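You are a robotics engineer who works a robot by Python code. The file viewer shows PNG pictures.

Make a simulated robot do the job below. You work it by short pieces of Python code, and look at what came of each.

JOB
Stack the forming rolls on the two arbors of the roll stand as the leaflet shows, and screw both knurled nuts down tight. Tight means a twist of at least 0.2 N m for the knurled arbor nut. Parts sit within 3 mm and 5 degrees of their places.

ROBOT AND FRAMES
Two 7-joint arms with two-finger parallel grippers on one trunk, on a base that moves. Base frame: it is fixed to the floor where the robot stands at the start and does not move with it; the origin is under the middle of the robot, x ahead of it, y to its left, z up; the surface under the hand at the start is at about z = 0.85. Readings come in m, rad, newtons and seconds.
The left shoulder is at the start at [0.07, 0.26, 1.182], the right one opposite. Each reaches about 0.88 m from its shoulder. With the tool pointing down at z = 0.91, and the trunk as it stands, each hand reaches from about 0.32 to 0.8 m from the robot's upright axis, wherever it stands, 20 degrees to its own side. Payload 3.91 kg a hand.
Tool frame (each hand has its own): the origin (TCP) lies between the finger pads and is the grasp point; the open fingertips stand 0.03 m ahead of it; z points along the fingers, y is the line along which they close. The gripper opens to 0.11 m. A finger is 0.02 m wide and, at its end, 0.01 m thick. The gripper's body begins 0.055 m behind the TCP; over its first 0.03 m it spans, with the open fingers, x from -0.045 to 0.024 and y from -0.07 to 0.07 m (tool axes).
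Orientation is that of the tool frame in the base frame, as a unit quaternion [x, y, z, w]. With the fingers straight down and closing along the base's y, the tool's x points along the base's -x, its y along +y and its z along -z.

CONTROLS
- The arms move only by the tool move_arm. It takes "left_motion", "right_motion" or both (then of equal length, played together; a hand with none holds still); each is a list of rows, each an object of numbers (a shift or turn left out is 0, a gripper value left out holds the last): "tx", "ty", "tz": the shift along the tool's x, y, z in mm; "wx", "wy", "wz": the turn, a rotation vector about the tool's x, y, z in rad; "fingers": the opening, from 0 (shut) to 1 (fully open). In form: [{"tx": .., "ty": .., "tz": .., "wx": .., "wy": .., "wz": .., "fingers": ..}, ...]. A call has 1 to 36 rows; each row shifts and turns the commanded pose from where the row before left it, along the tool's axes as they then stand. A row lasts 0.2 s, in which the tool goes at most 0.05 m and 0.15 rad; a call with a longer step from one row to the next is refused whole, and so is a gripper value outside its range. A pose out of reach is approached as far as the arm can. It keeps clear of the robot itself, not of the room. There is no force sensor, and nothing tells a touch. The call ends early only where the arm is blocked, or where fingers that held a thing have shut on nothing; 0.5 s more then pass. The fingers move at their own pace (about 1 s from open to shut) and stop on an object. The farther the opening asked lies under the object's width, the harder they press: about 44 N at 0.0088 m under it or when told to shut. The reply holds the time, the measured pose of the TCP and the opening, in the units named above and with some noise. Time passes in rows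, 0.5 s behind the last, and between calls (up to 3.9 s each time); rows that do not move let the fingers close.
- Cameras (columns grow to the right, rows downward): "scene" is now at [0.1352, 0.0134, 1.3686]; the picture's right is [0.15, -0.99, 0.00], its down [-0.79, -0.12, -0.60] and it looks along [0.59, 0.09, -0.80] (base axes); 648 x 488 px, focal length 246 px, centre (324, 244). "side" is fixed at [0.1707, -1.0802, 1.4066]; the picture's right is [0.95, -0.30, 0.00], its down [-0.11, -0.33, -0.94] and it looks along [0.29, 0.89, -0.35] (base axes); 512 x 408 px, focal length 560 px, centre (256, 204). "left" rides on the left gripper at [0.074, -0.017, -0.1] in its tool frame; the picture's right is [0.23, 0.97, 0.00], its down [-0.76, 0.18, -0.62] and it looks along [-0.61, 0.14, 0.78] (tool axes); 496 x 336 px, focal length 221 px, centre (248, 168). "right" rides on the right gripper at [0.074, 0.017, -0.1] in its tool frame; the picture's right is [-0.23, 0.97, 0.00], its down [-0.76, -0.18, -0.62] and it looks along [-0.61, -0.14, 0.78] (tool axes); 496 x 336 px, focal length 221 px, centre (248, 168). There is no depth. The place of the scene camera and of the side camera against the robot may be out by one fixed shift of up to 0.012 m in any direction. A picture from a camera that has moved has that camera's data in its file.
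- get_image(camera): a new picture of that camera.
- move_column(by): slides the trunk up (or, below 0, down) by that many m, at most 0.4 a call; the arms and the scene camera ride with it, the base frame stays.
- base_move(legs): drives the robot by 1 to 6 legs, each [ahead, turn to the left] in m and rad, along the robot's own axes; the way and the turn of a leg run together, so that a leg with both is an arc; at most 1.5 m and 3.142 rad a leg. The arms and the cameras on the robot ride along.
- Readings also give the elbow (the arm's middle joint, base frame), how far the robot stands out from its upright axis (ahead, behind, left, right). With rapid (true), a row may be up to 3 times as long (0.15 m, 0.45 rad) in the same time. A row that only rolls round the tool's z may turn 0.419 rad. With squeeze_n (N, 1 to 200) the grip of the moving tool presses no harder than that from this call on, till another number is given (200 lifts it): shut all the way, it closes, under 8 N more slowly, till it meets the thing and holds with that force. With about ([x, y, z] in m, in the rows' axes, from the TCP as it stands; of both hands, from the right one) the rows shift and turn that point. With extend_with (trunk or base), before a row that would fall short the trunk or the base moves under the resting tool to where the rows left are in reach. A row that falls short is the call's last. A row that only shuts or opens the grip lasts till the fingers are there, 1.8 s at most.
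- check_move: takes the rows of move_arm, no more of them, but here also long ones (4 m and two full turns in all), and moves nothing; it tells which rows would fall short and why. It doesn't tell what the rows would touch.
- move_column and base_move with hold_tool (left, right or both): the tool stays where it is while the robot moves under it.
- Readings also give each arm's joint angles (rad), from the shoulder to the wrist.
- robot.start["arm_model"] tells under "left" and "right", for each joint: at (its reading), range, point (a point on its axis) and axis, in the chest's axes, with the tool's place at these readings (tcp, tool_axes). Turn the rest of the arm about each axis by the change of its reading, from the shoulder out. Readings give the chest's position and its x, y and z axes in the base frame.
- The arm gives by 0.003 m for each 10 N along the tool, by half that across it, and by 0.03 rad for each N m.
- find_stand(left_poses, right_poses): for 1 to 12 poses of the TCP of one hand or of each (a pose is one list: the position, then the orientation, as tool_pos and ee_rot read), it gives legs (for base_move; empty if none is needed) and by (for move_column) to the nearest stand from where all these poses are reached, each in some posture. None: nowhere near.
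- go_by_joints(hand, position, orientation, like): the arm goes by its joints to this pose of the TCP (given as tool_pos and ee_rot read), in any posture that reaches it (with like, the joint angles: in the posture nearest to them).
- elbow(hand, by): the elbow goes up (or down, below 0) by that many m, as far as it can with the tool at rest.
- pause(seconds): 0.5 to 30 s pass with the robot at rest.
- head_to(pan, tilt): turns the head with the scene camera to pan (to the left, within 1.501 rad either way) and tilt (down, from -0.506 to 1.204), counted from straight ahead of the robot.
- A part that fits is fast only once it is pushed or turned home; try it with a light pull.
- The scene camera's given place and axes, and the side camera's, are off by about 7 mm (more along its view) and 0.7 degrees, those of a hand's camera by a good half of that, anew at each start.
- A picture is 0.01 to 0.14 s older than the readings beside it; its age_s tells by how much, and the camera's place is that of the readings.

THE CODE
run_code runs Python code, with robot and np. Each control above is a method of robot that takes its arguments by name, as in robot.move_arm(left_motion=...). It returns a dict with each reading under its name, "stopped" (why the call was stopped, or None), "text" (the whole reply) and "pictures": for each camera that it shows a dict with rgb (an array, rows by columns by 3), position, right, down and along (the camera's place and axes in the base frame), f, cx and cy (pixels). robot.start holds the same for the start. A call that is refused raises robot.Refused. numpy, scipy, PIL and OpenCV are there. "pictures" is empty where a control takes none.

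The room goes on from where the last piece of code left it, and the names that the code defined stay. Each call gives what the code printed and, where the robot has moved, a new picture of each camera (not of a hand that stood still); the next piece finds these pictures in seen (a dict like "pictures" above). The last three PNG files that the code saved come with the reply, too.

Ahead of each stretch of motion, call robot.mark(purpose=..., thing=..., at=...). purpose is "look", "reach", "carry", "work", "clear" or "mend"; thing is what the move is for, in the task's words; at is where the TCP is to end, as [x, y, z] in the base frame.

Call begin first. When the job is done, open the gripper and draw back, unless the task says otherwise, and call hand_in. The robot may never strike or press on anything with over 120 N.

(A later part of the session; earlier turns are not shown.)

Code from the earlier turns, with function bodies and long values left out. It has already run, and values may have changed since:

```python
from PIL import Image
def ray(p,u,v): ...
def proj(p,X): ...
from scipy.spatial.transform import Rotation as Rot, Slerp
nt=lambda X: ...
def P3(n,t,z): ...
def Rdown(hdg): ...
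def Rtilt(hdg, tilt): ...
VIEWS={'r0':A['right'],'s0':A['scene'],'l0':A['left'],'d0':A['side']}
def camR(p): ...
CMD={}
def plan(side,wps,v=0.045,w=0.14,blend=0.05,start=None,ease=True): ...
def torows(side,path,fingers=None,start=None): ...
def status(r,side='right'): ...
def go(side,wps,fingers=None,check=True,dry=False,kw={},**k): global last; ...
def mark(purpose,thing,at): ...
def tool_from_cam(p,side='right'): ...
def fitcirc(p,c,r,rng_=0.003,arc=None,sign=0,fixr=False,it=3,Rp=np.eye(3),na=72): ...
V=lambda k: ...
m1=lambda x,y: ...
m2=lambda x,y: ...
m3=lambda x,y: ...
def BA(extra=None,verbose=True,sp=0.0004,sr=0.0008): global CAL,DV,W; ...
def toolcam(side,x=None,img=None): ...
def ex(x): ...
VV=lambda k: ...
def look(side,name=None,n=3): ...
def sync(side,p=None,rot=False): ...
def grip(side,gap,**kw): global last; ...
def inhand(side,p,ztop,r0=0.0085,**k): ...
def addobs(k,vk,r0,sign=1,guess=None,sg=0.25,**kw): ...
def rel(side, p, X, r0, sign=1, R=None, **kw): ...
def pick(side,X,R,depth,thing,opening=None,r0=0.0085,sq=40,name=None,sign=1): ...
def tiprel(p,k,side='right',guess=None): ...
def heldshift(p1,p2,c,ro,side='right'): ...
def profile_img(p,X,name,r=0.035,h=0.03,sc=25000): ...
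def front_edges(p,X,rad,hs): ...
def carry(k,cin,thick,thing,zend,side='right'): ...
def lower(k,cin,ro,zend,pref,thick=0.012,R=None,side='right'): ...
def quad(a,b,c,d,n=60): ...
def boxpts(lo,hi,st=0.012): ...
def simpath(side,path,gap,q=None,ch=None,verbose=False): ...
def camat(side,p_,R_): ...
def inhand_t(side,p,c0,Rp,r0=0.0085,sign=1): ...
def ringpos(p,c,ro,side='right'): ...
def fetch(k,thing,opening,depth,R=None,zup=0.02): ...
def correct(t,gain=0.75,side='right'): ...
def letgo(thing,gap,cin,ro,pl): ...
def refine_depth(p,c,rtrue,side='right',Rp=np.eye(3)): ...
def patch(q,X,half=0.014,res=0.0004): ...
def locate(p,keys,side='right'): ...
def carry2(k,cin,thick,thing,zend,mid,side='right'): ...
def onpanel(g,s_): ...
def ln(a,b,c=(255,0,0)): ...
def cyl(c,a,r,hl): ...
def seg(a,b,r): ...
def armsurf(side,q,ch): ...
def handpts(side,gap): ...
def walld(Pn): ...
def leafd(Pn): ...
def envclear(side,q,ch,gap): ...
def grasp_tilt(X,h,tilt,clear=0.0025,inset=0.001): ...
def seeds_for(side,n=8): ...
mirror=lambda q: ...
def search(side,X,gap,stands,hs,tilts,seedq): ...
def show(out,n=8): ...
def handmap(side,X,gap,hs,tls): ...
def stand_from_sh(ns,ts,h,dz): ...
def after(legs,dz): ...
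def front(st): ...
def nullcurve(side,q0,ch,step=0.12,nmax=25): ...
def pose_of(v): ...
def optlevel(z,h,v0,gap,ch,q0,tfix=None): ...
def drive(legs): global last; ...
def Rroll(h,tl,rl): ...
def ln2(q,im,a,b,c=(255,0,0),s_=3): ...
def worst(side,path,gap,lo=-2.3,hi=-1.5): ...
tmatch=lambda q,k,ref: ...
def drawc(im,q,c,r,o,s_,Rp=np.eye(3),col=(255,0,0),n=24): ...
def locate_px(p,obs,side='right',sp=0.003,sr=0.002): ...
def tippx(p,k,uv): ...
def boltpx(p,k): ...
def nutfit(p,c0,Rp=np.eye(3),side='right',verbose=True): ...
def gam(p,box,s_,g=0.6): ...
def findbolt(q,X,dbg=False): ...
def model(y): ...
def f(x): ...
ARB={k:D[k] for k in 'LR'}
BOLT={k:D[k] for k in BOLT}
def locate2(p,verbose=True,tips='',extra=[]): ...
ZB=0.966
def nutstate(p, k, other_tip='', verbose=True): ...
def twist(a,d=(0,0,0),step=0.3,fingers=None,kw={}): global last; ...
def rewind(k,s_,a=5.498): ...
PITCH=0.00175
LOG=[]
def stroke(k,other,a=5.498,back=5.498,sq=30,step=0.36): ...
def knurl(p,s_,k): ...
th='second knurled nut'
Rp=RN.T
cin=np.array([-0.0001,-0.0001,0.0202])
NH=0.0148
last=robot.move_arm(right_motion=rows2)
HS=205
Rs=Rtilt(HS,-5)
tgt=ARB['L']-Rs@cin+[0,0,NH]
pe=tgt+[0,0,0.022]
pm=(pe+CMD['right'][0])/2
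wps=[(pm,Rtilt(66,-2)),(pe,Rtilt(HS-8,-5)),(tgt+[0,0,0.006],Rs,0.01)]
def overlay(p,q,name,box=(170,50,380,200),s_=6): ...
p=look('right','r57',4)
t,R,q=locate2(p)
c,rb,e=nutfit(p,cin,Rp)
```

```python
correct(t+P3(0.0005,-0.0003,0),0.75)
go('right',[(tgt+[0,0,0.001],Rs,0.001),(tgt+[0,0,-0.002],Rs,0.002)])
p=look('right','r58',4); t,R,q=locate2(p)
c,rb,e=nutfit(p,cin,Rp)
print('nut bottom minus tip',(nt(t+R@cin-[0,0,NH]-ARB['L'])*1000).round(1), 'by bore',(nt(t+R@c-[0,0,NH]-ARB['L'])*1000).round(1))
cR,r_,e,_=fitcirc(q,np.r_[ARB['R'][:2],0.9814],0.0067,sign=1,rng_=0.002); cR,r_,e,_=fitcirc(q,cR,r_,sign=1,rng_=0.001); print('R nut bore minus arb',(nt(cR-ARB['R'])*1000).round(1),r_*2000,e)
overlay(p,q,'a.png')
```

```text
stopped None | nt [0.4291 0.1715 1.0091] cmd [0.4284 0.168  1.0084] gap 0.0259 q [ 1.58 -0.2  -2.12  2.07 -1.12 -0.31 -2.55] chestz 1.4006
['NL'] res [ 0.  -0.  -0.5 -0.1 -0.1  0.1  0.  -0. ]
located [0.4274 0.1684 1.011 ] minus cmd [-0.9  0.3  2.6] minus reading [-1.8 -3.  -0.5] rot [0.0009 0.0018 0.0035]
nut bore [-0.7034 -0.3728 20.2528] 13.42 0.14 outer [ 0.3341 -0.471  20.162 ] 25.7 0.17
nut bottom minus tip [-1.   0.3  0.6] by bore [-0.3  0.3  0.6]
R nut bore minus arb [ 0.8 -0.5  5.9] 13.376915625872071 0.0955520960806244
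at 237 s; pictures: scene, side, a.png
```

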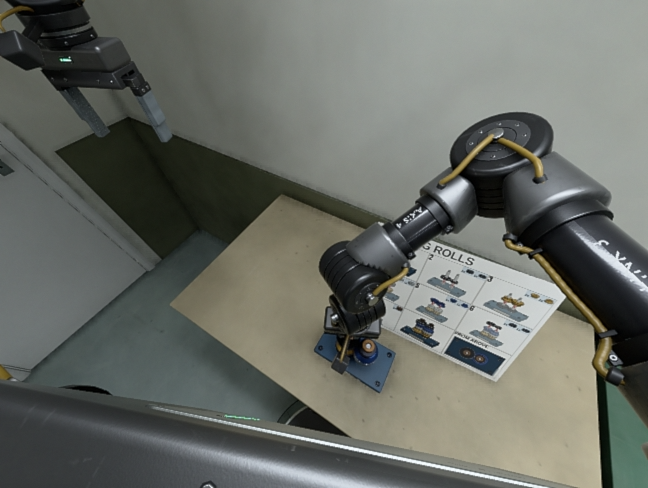

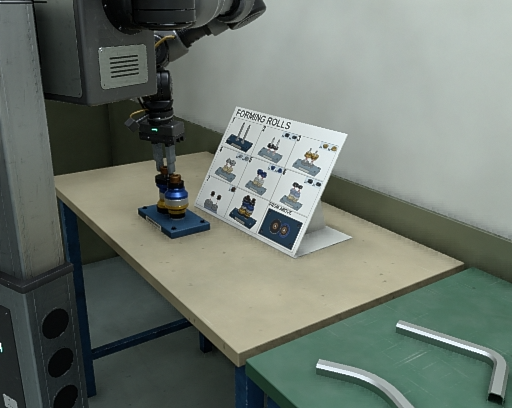

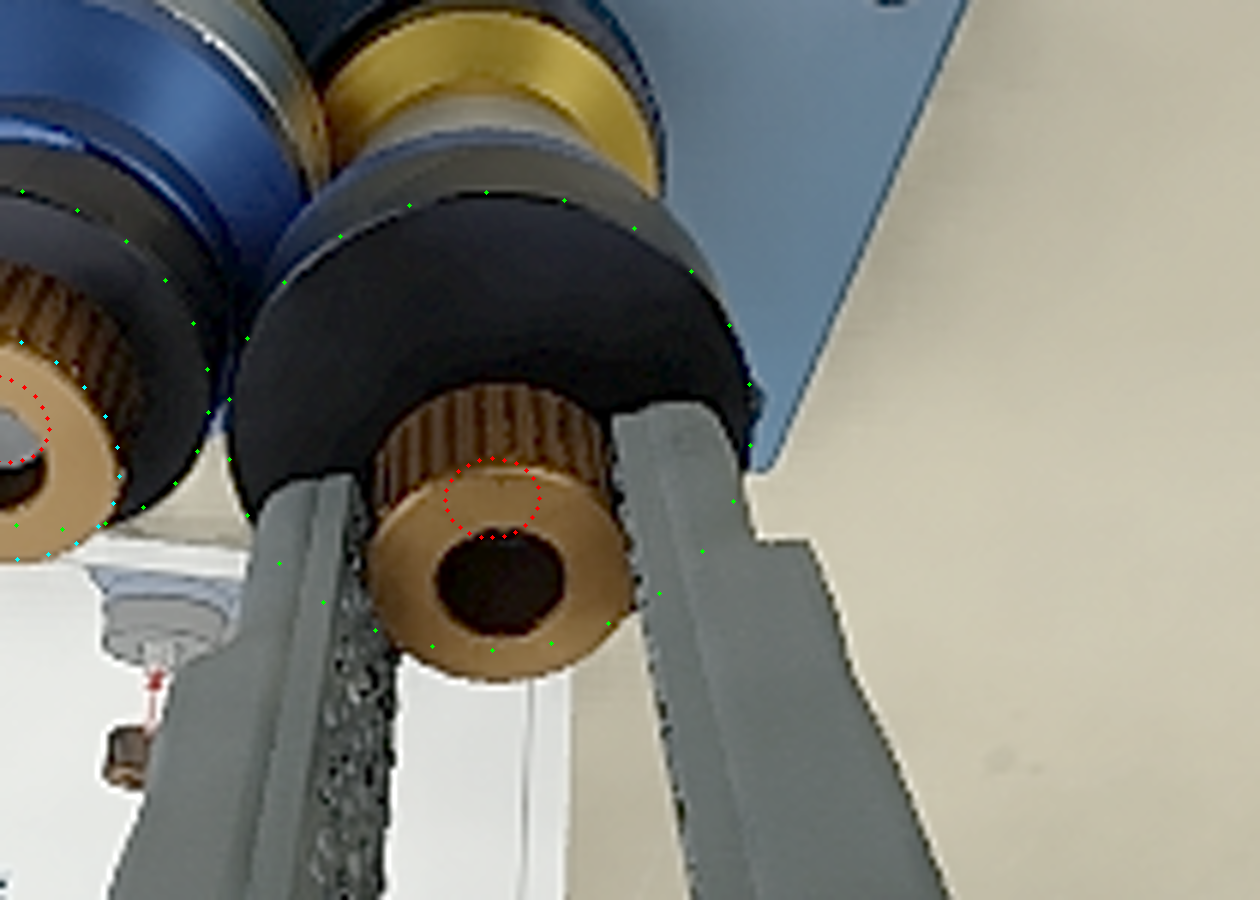

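```python
print({k:nt(v) for k,v in BOLT.items()})
def locate3(p,verbose=True):
    t,R,q=locate2(p,verbose=False)
    X=np.r_[ARB['R'][:2],0.9814]; ex=[]
    c,r_,e,_=fitcirc(q,X,0.0067,sign=1,rng_=0.002); c,r_,e,_=fitcirc(q,c,r_,sign=1,rng_=0.001)
    if e<0.25 and 0.0062<r_<0.0072: ex.append(('nutR',X,proj(q,c)[0],0.15))
    return locate2(p,verbose=verbose,extra=ex)
p=look('right','r58b',8)
for name in ['r56','r57','r58','r58b']:
    tt,RR,qq=locate3(VIEWS[name]); print('   reading',nt(tool_from_cam(VIEWS[name])[0]),'nut bottom minus tip',(nt(tt+RR@cin-[0,0,NH]-ARB['L'])*1000).round(1))
    print({k:proj(qq,X)[0].round(1) for k,X in BOLT.items()})
Image.fromarray(gam(p,(60,0,400,200),4)).save('a.png')
ps=look('side',n=6); Image.fromarray(gam(ps,(130,140,230,240),10)).save('b.png')
```

```text
{'NL': array([0.39  , 0.2277, 0.8683]), 'NR': array([0.3901, 0.0577, 0.8683]), 'FR': array([0.4702, 0.0578, 0.8683]), 'FL': array([0.4701, 0.2278, 0.8683])}
['nutR', 'NL', 'FR'] res [ 0.1 -0.1  0.  -0.  -0.1  0.3 -0.4  0.7 -0.  -0.2  0.1 -0.2]
located [0.426  0.1688 1.0137] minus cmd [-2.3  0.7  5.3] minus reading [-1.2 -1.9 -0.4] rot [0.002  0.0007 0.0041]
   reading [0.4272 0.1706 1.0141] nut bottom minus tip [-2.3  0.7  3.3]
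{'NL': array([318.2,  42.8]), 'NR': array([125.9,  -1.9]), 'FR': array([138.7,  90.6]), 'FL': array([290.4, 117.3])}
['nutR', 'NL', 'FR'] res [-0.5  0.1  0.2 -0.1  0.9 -0.1 -0.9  0.8  0.5  0.1  1.3  0.5]
located [0.4293 0.1668 1.0116] minus cmd [ 1.  -1.3  3.2] minus reading [-2.  -1.3  0.4] rot [0.     0.0004 0.0033]
   reading [0.4313 0.1681 1.0112] nut bottom minus tip [ 1.  -1.3  1.2]
{'NL': array([321.9,  40.1]), 'NR': array([126.5,  -6.1]), 'FR': array([139.2,  88.8]), 'FL': array([293. , 116.1])}
['nutR', 'NL'] res [-0.1 -0.4  0.2  0.5 -0.5 -0.1 -0.8 -0.4 -0.   0.7]
located [0.4274 0.1685 1.01  ] minus cmd [-0.9  0.5  1.6] minus reading [-1.8 -2.8 -1.5] rot [0.0006 0.0012 0.0042]
   reading [0.4292 0.1713 1.0115] nut bottom minus tip [-0.9  0.5 -0.4]
{'NL': array([319.8,  42.4]), 'NR': array([123.9,  -3.2]), 'FR': array([137.3,  91.1]), 'FL': array([291.3, 118. ])}
['nutR', 'NL'] res [-0.1 -0.4  0.2  0.5 -0.5 -0.1 -0.8 -0.4 -0.   0.7]
located [0.4274 0.1685 1.01  ] minus cmd [-0.9  0.5  1.6] minus reading [-1.8 -2.8 -1.5] rot [0.0006 0.0012 0.0042]
   reading [0.4292 0.1713 1.0115] nut bottom minus tip [-0.9  0.5 -0.4]
{'NL': array([319.8,  42.4]), 'NR': array([123.9,  -3.2]), 'FR': array([137.3,  91.1]), 'FL': array([291.3, 118. ])}
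at 237 s; pictures: a.png, b.png
```

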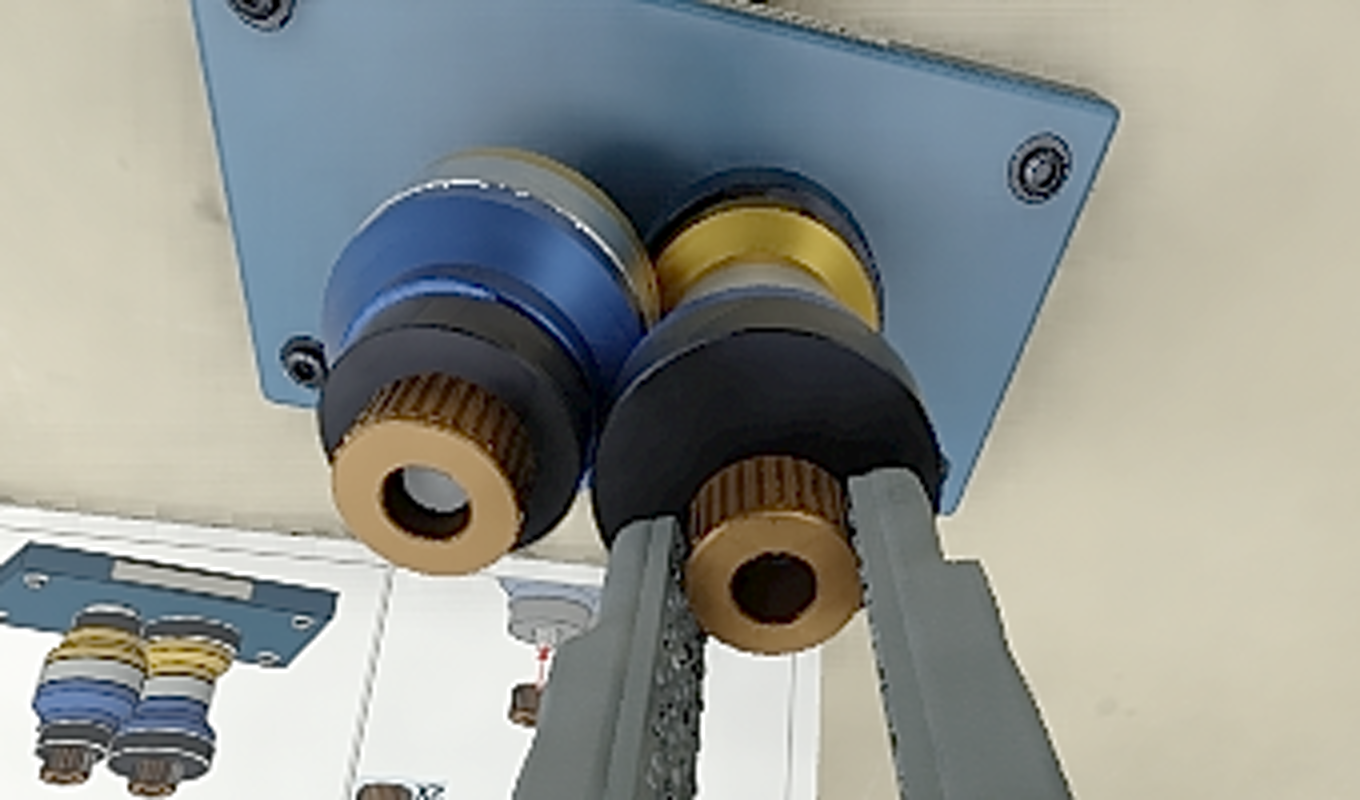

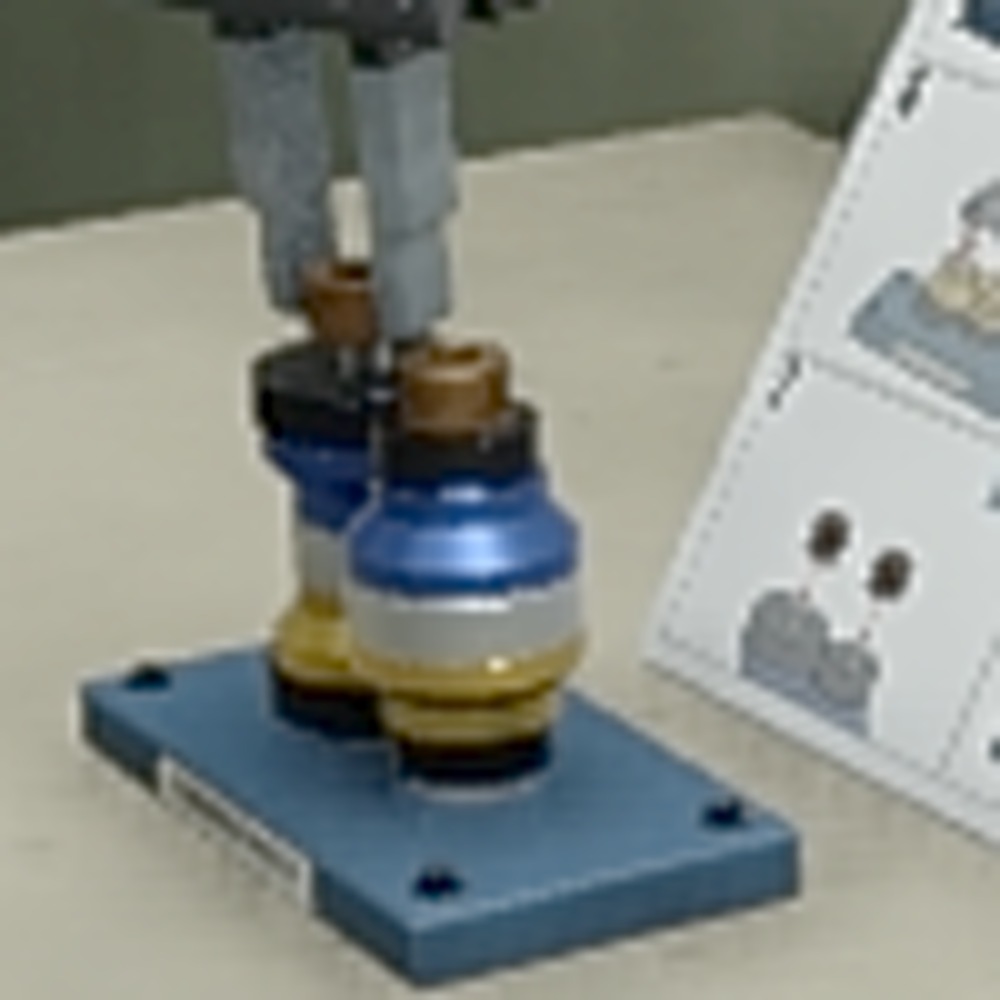

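```python
cin=np.array([-0.0005,-0.0002,0.0202])
def nutpose(h,dz): 
    Rr=Rtilt(h,-5); return (ARB['L']-Rr@cin+[0,0,NH+dz],Rr)
w1=[nutpose(195,-0.0036)+(0.002,),nutpose(160,-0.0038)]
mark('work',th,nutpose(-105,-0.0045)[0])
go('right',w1,w=0.145)
p=look('right','r59',4); t,R,q=locate3(p)
c,rb,e=nutfit(p,cin,Rp)
print('nut bottom minus tip',(nt(t+R@cin-[0,0,NH]-ARB['L'])*1000).round(1), 'by bore',(nt(t+R@c-[0,0,NH]-ARB['L'])*1000).round(1))
overlay(p,q,'a.png')
ps=look('side',n=6); Image.fromarray(gam(ps,(130,140,230,240),10)).save('b.png')
```

```text
stopped None | nt [0.4292 0.1715 1.0087] cmd [0.428  0.1697 1.0066] gap 0.0259 q [ 1.54 -0.21 -2.07  2.01 -1.22 -0.24 -1.78] chestz 1.4006
['nutR', 'NR', 'FL'] res [ 0.4 -0.5 -0.8  1.   0.3 -0.2 -0.3  1.3  0.6 -0.3 -0.1 -1. ]
located [0.4284 0.1699 1.008 ] minus cmd [0.4 0.2 1.4] minus reading [-0.9 -1.1  0.5] rot [ 0.005  -0.0032  0.0027]
nut bore [-0.8037 -0.2863 20.2266] 13.34 0.09 outer [-0.4892 -0.1325 20.1991] 25.71 0.16
nut bottom minus tip [ 0.4  0.1 -2.3] by bore [ 0.7 -0.1 -2.3]
at 239 s; pictures: scene, right, side, a.png, b.png
```

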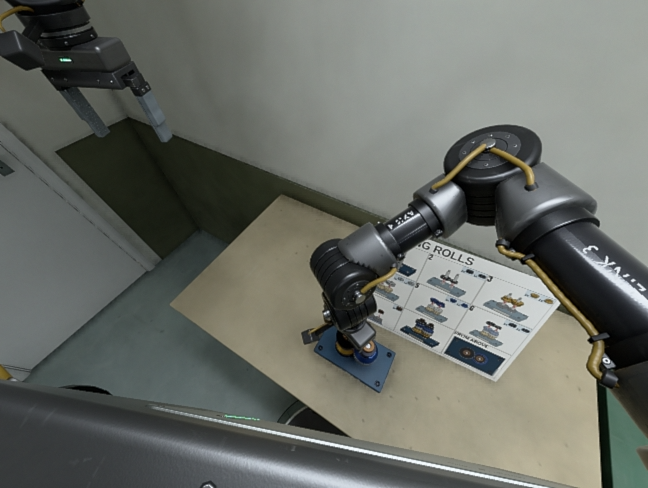

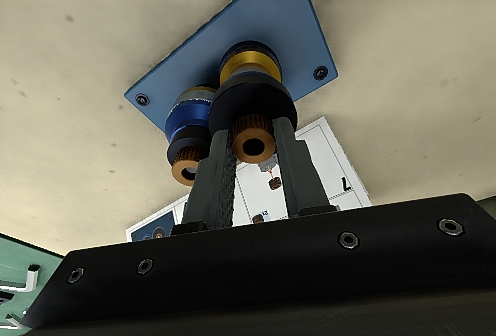

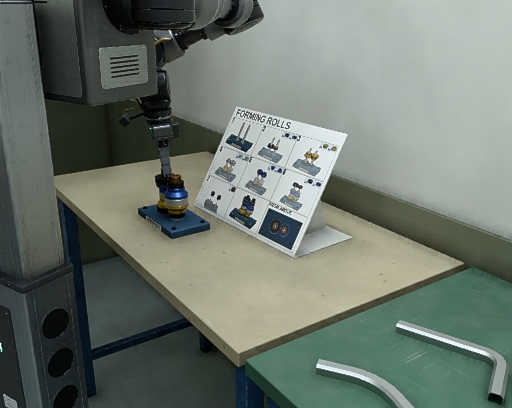

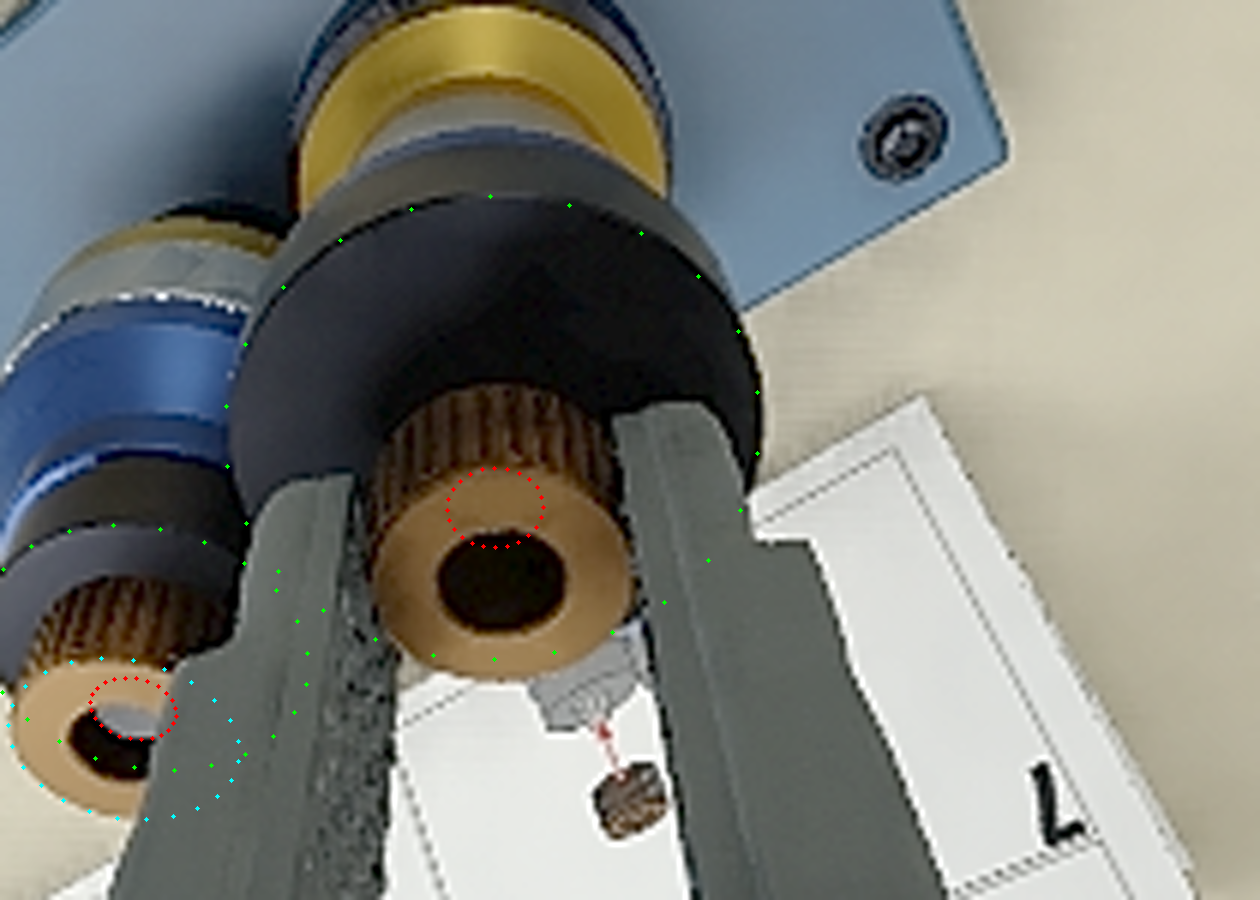

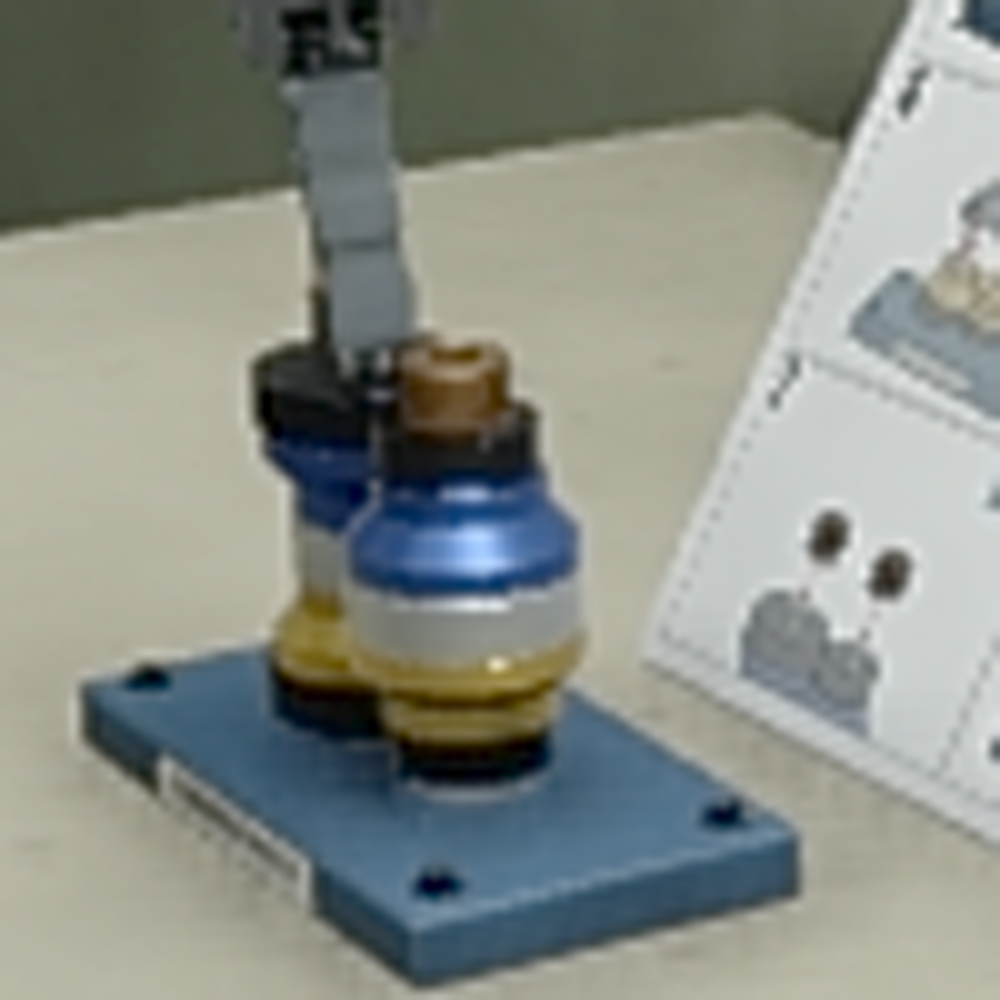

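```python
w2=[nutpose(h,-0.0036-PITCH*(160-h)/360) for h in np.linspace(160,-105,10)[1:]]
go('right',w2,w=0.145,dry=True)
```

```text
34 every row is in reach
at 239 s; pictures: scene, side
```

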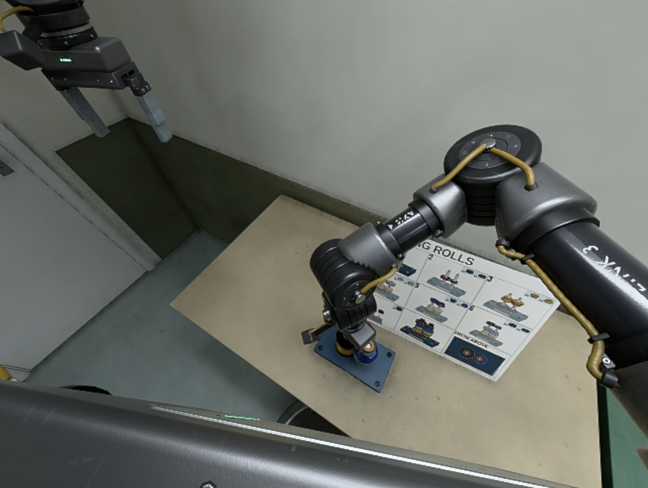

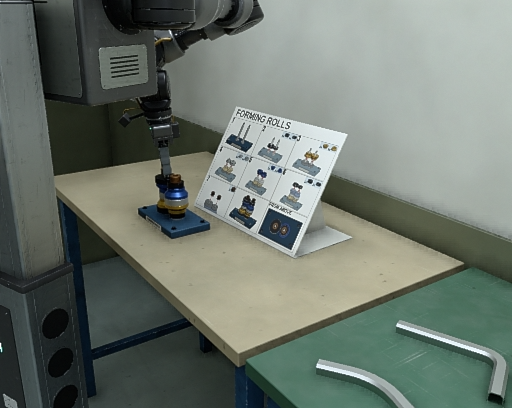

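```python
pth=plan('right',w2,w=0.145); qe=simpath('right',pth,0.026); print(qe.round(2)); wv=worst('right',pth,0.026)
if wv.min()>0.015:
    go('right',w2,w=0.145)
    p=look('right','r60',4); t,R,q=locate3(p)
    c,rb,e=nutfit(p,cin,Rp)
    print('nut bottom minus tip',(nt(t+R@cin-[0,0,NH]-ARB['L'])*1000).round(1), 'by bore',(nt(t+R@c-[0,0,NH]-ARB['L'])*1000).round(1))
    print([l for l in last['text'].split('\n') if 'allow' in l])
    overlay(p,q,'a.png')
    ps=look('side',n=6); Image.fromarray(gam(ps,(130,140,230,240),10)).save('b.png')
```

```text
min clear hand-leaf, arm-leaf, hand-wall, arm-wall, hand-table, arm-table [0.08  0.08  0.319 0.196 0.125 0.267]
[ 1.46 -0.07 -1.99  2.08 -1.23 -0.38  2.76]
worst over elbow [0.08  0.08  0.319 0.194 0.125 0.267] [ 0  0 17 24 33 32]
stopped None | nt [0.4302 0.1703 1.0067] cmd [0.4293 0.1666 1.0055] gap 0.0256 q [ 1.45 -0.07 -1.98  2.07 -1.24 -0.38  2.75] chestz 1.4025
['nutR', 'NL'] res [-0.1  0.3  0.2 -0.7 -0.3  0.1 -0.4  0.8  0.4 -0.4]
located [0.4296 0.1671 1.0071] minus cmd [0.3 0.5 1.6] minus reading [-1.5 -2.8 -1.1] rot [-0.0003  0.0013 -0.0012]
nut bore [-0.3038 -0.2914 20.1828] 13.07 0.13 outer [ 0.478  -0.4896 20.1144] 25.28 0.14
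nut bottom minus tip [ 0.2  0.4 -3.3] by bore [ 0.3  0.2 -3.3]
["right joints allow a turn about the tool's z of: [0.175, -5.76]"]
at 246 s; pictures: scene, right, side, a.png, b.png
```

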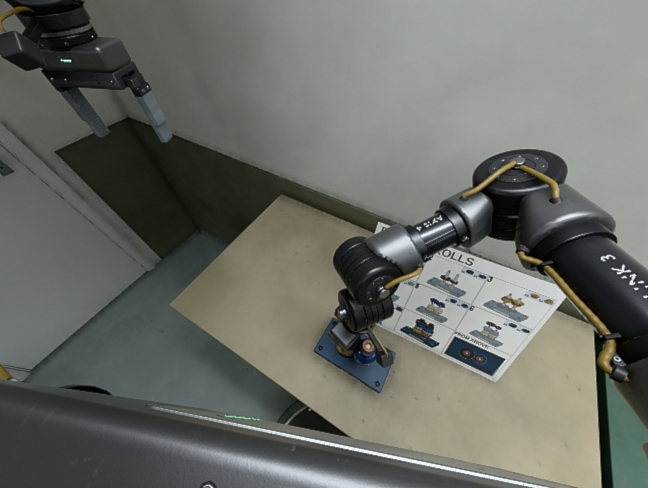

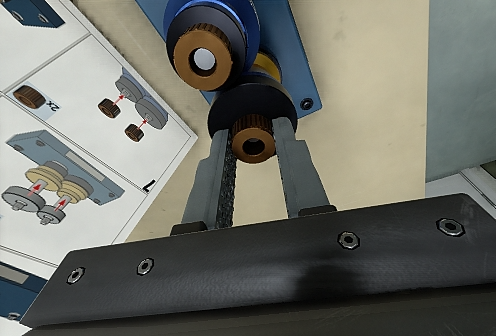

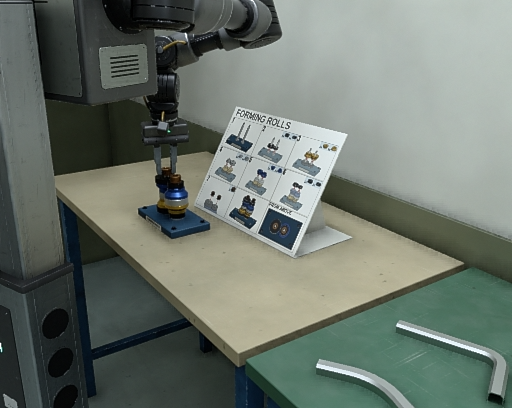

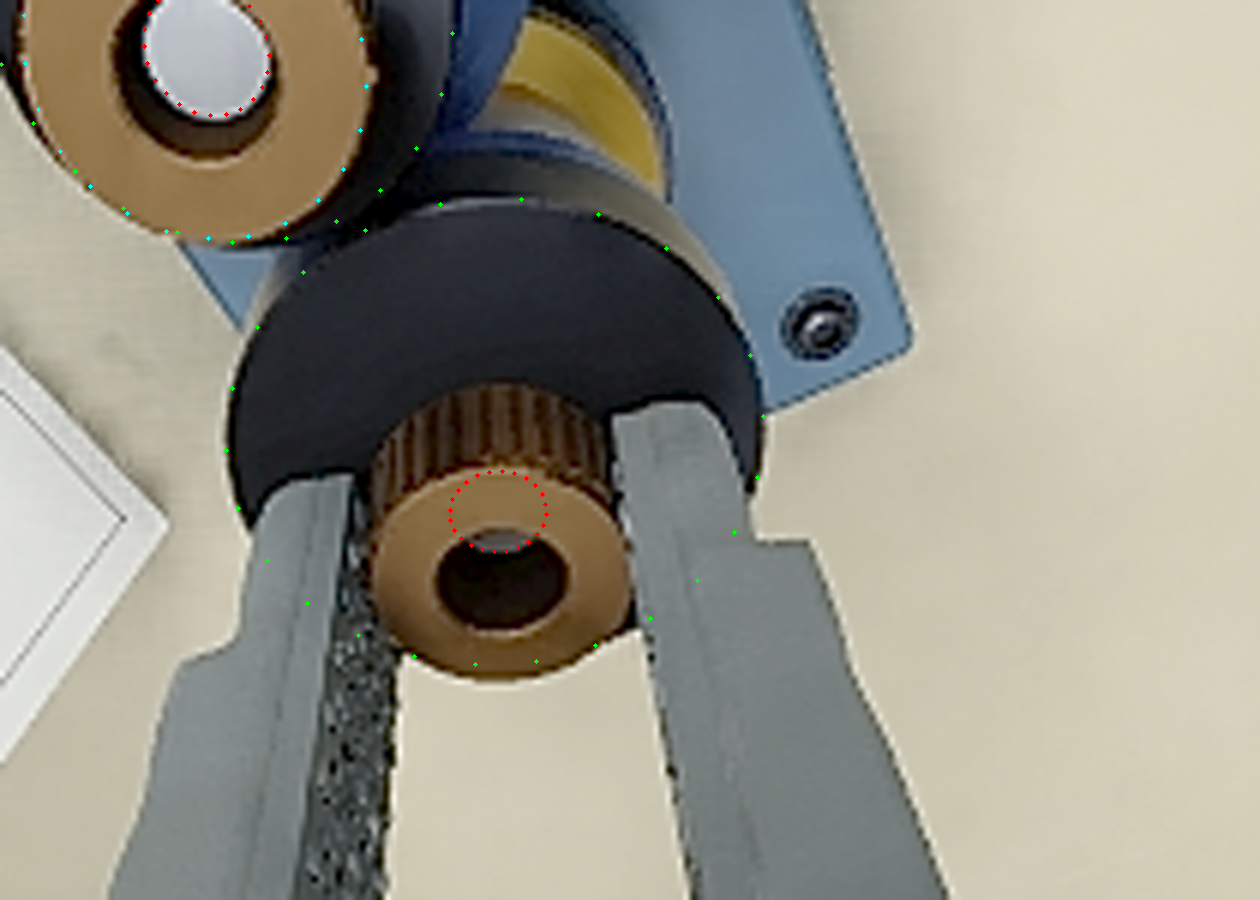

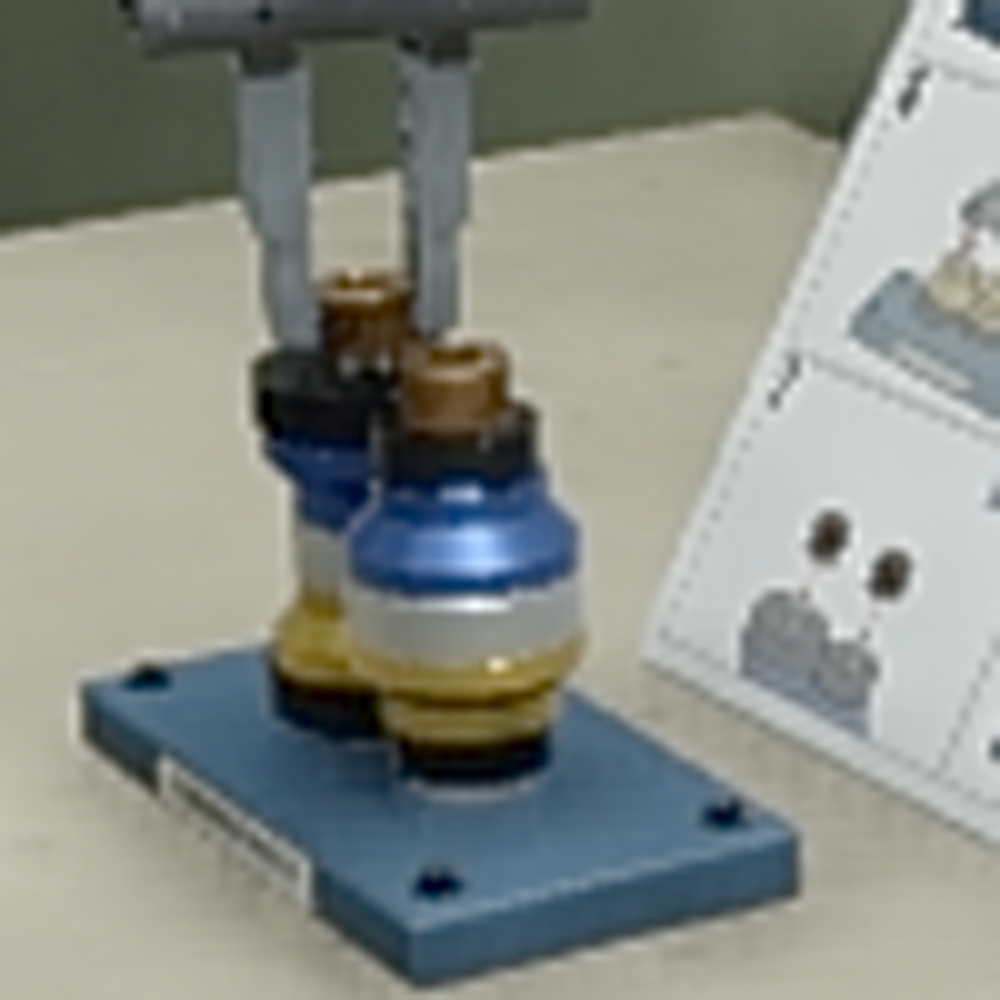

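```python
grip('right',0.038); po=look('right','r61',4); t,R,q=locate3(po)
correct(t,0.7)
want=np.r_[ARB['L'][:2],0.987+0.021]
h0=-105+6; rows=torows('right',[(want,Rdown(h0))])
a=np.radians(208-h0); n=int(np.ceil(a/0.41))+1; w=np.ones(n); w[0]=0.6; w[-1]=0.4; w/=w.sum()
rows+=[dict(wz=float(-a*k)) for k in w]
print(rows[0],robot.check_move(right_motion=rows)['text'])
last=robot.move_arm(right_motion=rows); CMD['right']=[want,Rdown(208)]; status(last); print([l for l in last['text'].split('\n') if 'allow' in l])
_l2=locate2
p=look('right','r62',4); t,R,q=locate3(p); s1=nutstate(p,'L','')
overlay(p,q,'a.png')
```

```text
stopped None | nt [0.4296 0.1701 1.0071] cmd [0.4293 0.1666 1.0055] gap 0.0383 q [ 1.45 -0.07 -1.98  2.07 -1.24 -0.37  2.76] chestz 1.4025
['nutR', 'NL'] res [-0.2  0.2  0.3 -0.5  0.9 -0.2  0.8  0.5  0.4 -0.3]
located [0.4287 0.1669 1.0077] minus cmd [-0.6  0.3  2.2] minus reading [ 0.2 -3.7  0.8] rot [-0.      0.0014 -0.0018]
{'tx': -2.2229577609449196, 'ty': -0.6597857108539594, 'tz': -0.7732710890731912, 'wx': -0.0045692602361225325, 'wy': 0.0871866791272546, 'wz': -0.10465326517791977} every row is in reach
stopped None | nt [0.4306 0.1723 1.008 ] cmd [0.4301 0.1687 1.008 ] gap 0.0383 q [ 1.63 -0.2  -2.18  2.03 -0.98 -0.2  -2.68] chestz 1.4022
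["right joints allow a turn about the tool's z of: [5.76, -0.349]"]
['nutR', 'NL', 'FR'] res [-0.6  0.2  0.1 -0.3  1.1 -0.1 -0.7  0.2 -0.   0.2  1.7  0.3]
located [0.4299 0.1692 1.0076] minus cmd [-0.2  0.5 -0.4] minus reading [-2.  -2.1 -0.4] rot [ 0.0013 -0.0063 -0.0062]
tool [0.4298 0.1695 1.0073] tool-cmd [-0.3  0.8 -0.7] yaw err -0.0057 | nut top 0.9874 bottom 0.9728 stud 0.9778 (0.22) top-stud 9.64 bot-stud -4.95
at 251 s; pictures: scene, right, side, a.png
```

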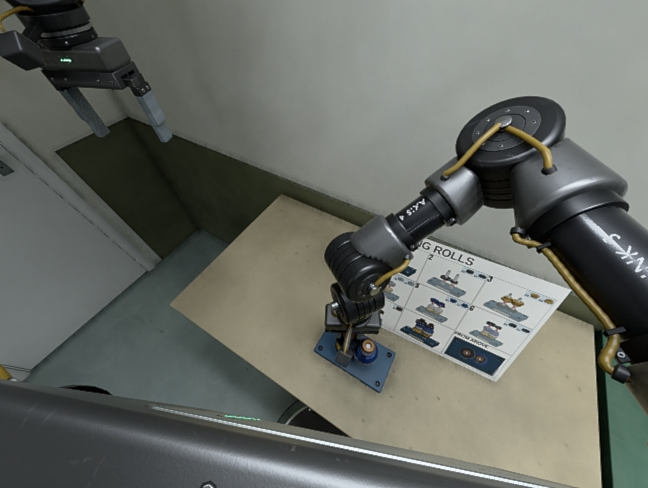

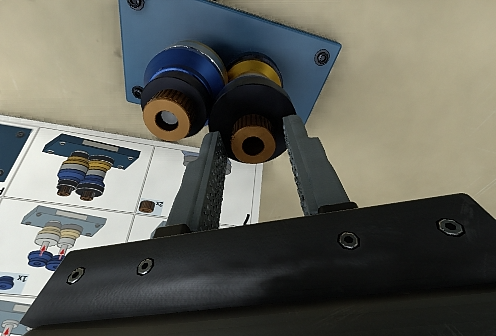

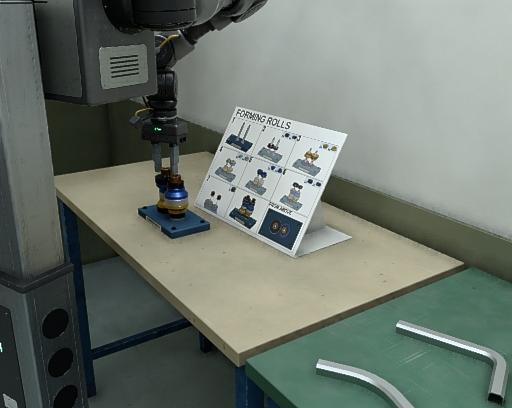

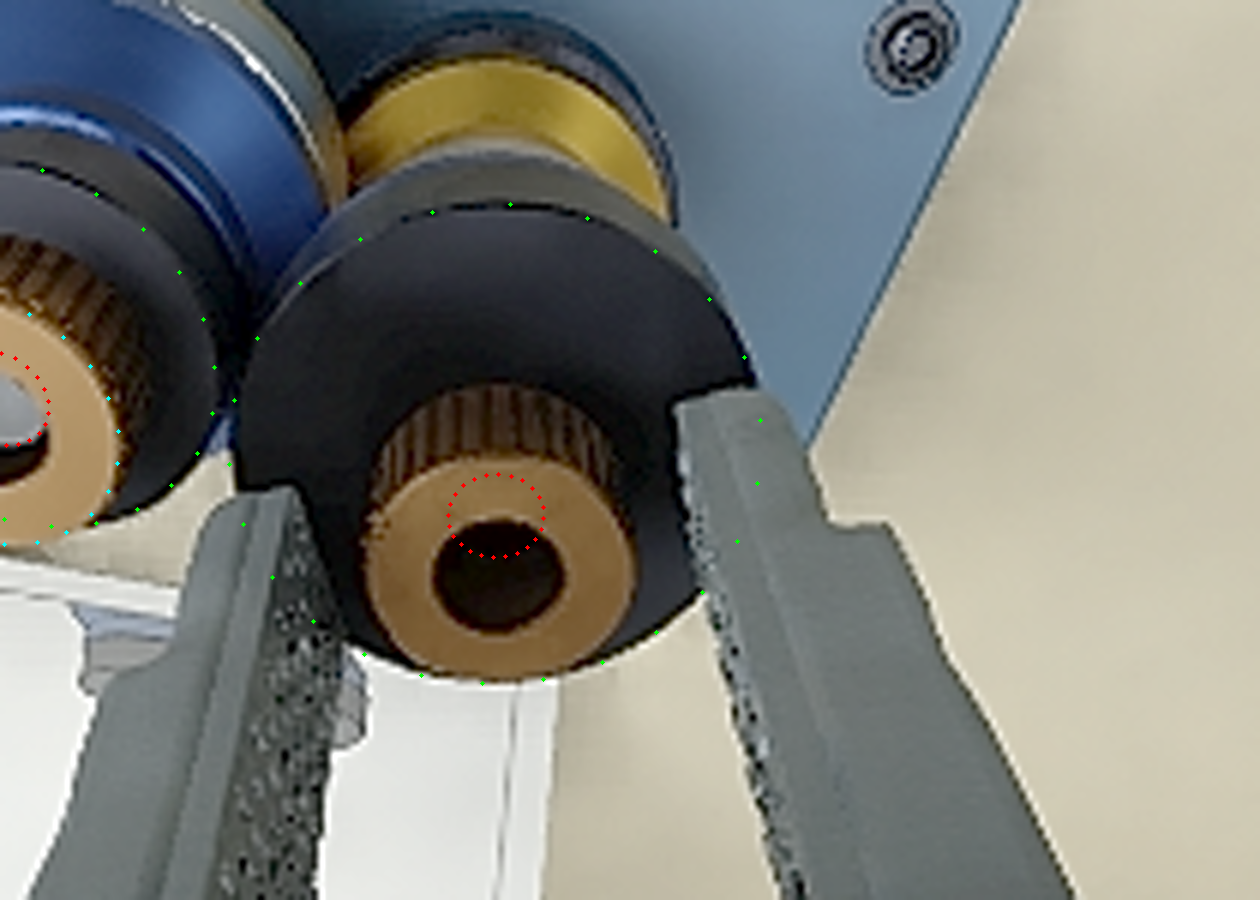

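```python
mark('work',th,np.r_[ARB['L'][:2],0.9814+0.021])
r=grip('right',0.0,squeeze_n=30); pa=look('right',n=4); sa=nutstate(pa,'L','')
assert 0.023<r['right_finger_gap']<0.03
A_=5.55
twist(A_,[0,0,-PITCH*A_/6.283],step=0.36); pb=look('right','r63',4); sb=nutstate(pb,'L','R')
t,R,q=locate3(pb); overlay(pb,q,'a.png')
```

```text
stopped None | nt [0.4307 0.1723 1.008 ] cmd [0.4301 0.1687 1.008 ] gap 0.0259 q [ 1.63 -0.19 -2.18  2.02 -0.98 -0.2  -2.68] chestz 1.4014
tool [0.4298 0.1689 1.008 ] tool-cmd [-0.3  0.2  0. ] yaw err -0.0003 | nut top 0.9879 bottom 0.9732 stud 0.9746 (0.25) top-stud 13.34 bot-stud -1.40
stopped None | nt [0.43   0.1714 1.0064] cmd [0.4301 0.1687 1.0065] gap 0.0259 q [ 1.47 -0.1  -1.98  2.   -1.25 -0.25  2.82] chestz 1.4006
["right joints allow a turn about the tool's z of: [0.175, -5.934]"]
tool [0.4297 0.1687 1.0071] tool-cmd [-0.4 -0.   0.6] yaw err 0.0007 | nut top 0.9883 bottom 0.9762 stud 0.9755 (0.09) top-stud 12.79 bot-stud 0.70
['nutR', 'NL'] res [-0.1  0.3  0.2 -0.6  0.   0.3  0.2  0.5  0.4 -0.4]
located [0.4299 0.1689 1.0073] minus cmd [-0.1  0.1  0.9] minus reading [-0.9 -2.7 -0.1] rot [ 0.0015  0.0043 -0.0004]
at 256 s; pictures: scene, right, side, a.png
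```

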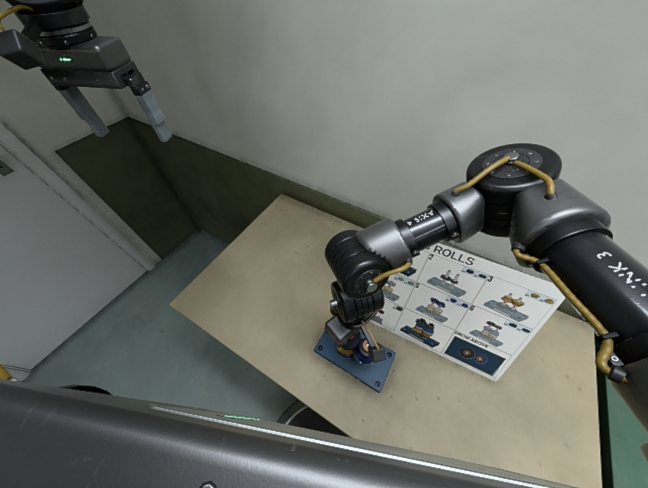

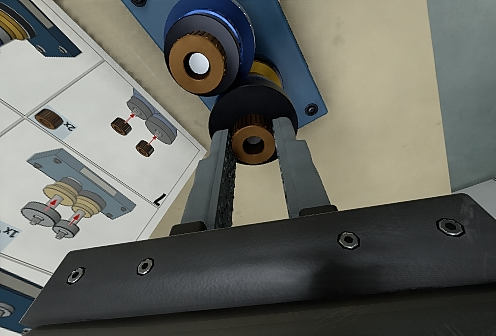

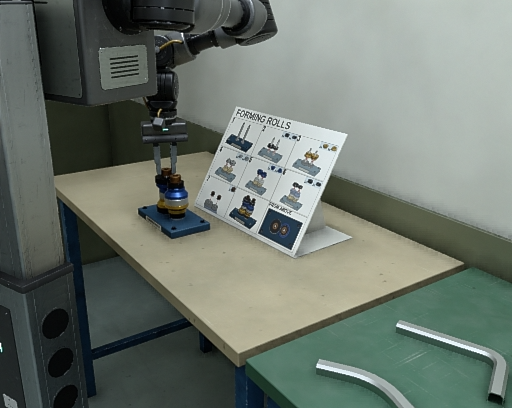

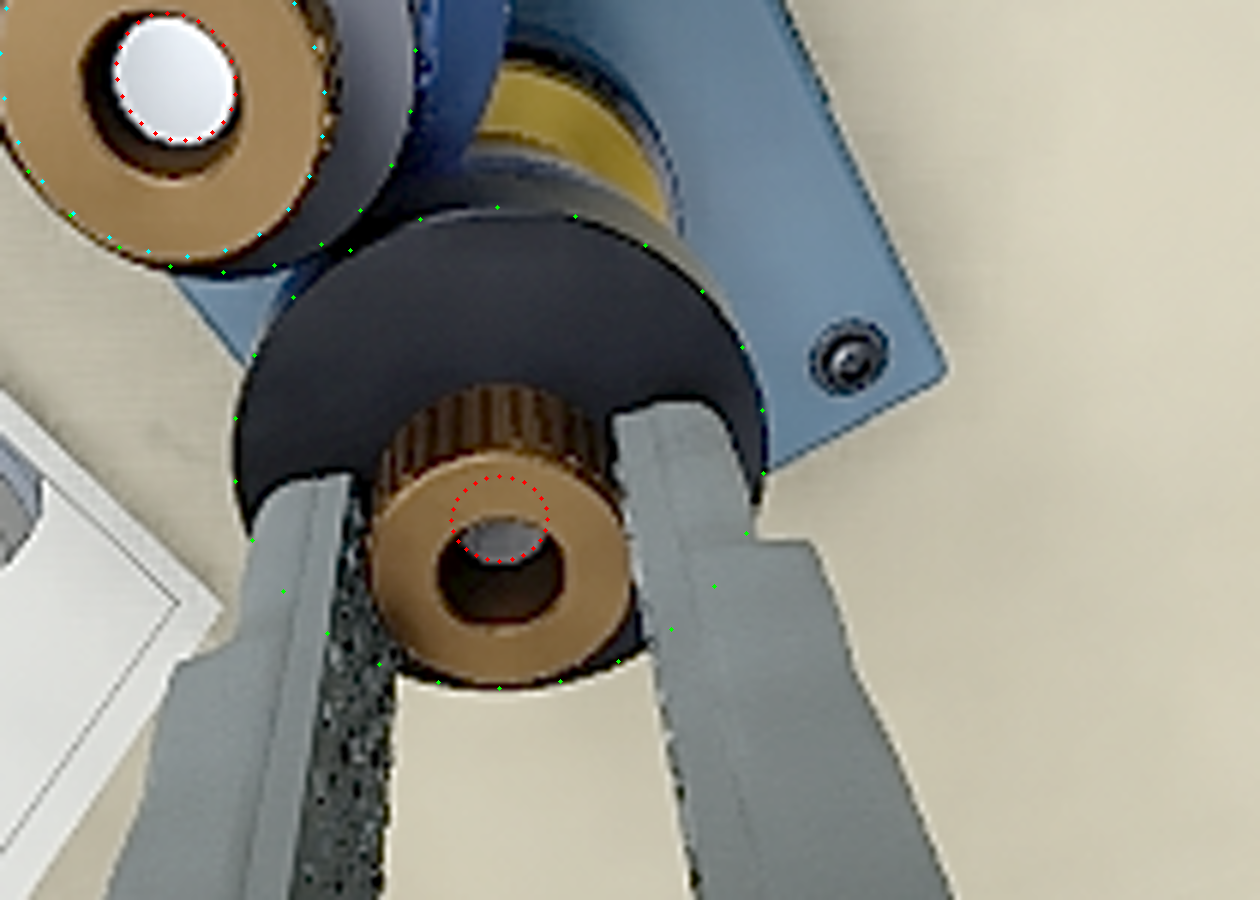

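```python
def nutstate(p,k,other_tip='',verbose=True):
    t,R,q=locate3(p,verbose=False) if k=='L' else locate2(p,verbose=False,tips=other_tip)
    tc=toolcam('right',img=p['rgb'])
    c,rb,e,_=fitcirc(tc,[0,0,0.0205],0.0067,sign=1,rng_=0.003); c,rb,e,_=fitcirc(tc,c,rb,sign=1,rng_=0.0012)
    def axis_z(cc):
        o,d=ray(q,*proj(tc,cc)[0]); s_=((ARB[k]-o)[:2]@d[:2])/(d[:2]@d[:2]); return (o+d*s_)[2]
    zt_=axis_z(c)
    cs,_,es,_=fitcirc(q,ARB[k],0.0051,sign=-1,rng_=0.0015,arc=[(-50,50)],fixr=True); zs=axis_z(R.T@(cs-t))
    if verbose: print('tool',nt(t),'tool-cmd',(nt(t-CMD['right'][0])*1000).round(1),'yaw err %.4f'%Rot.from_matrix(CMD['right'][1].T@R).as_rotvec()[2],'| nut top %.4f (%.2f, d %.1f) stud %.4f (%.2f) top-stud %.2f'%(zt_,e,rb*2000,zs,es,(zt_-zs)*1000))
    return dict(t=t,R=R,q=q,top=zt_,stud=zs)
for pp in [VIEWS['r62'],pa,pb]: nutstate(pp,'L')
print('first nut')
for po_,pa_,pb_ in LOG: nutstate(pb_,'R','L')
```

```text
tool [0.4299 0.1692 1.0076] tool-cmd [-0.2  0.5  1.1] yaw err 0.7270 | nut top 0.9875 (0.08, d 13.4) stud 0.9782 (0.38) top-stud 9.31
tool [0.4298 0.1691 1.0079] tool-cmd [-0.3  0.3  1.4] yaw err 0.7330 | nut top 0.9876 (0.11, d 13.3) stud 0.9745 (0.29) top-stud 13.11
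tool [0.4299 0.1689 1.0073] tool-cmd [-0.1  0.1  0.9] yaw err -0.0004 | nut top 0.9862 (0.11, d 13.1) stud 0.9762 (0.08) top-stud 10.03
first nut
tool [0.4298 0.1167 1.0055] tool-cmd [ -0.3 -52.   -0.9] yaw err -0.1418 | nut top 0.9837 (0.17, d 13.1) stud 0.9755 (0.05) top-stud 8.20
tool [0.4296 0.1155 1.0038] tool-cmd [ -0.5 -53.2  -2.7] yaw err -0.1401 | nut top 0.9816 (0.09, d 13.2) stud 0.9753 (0.06) top-stud 6.22
tool [0.4293 0.114  1.0024] tool-cmd [ -0.7 -54.7  -4.1] yaw err -0.1449 | nut top 0.9809 (0.09, d 12.9) stud 0.9752 (0.09) top-stud 5.71
at 256 s; pictures: none, as the robot has not moved
```

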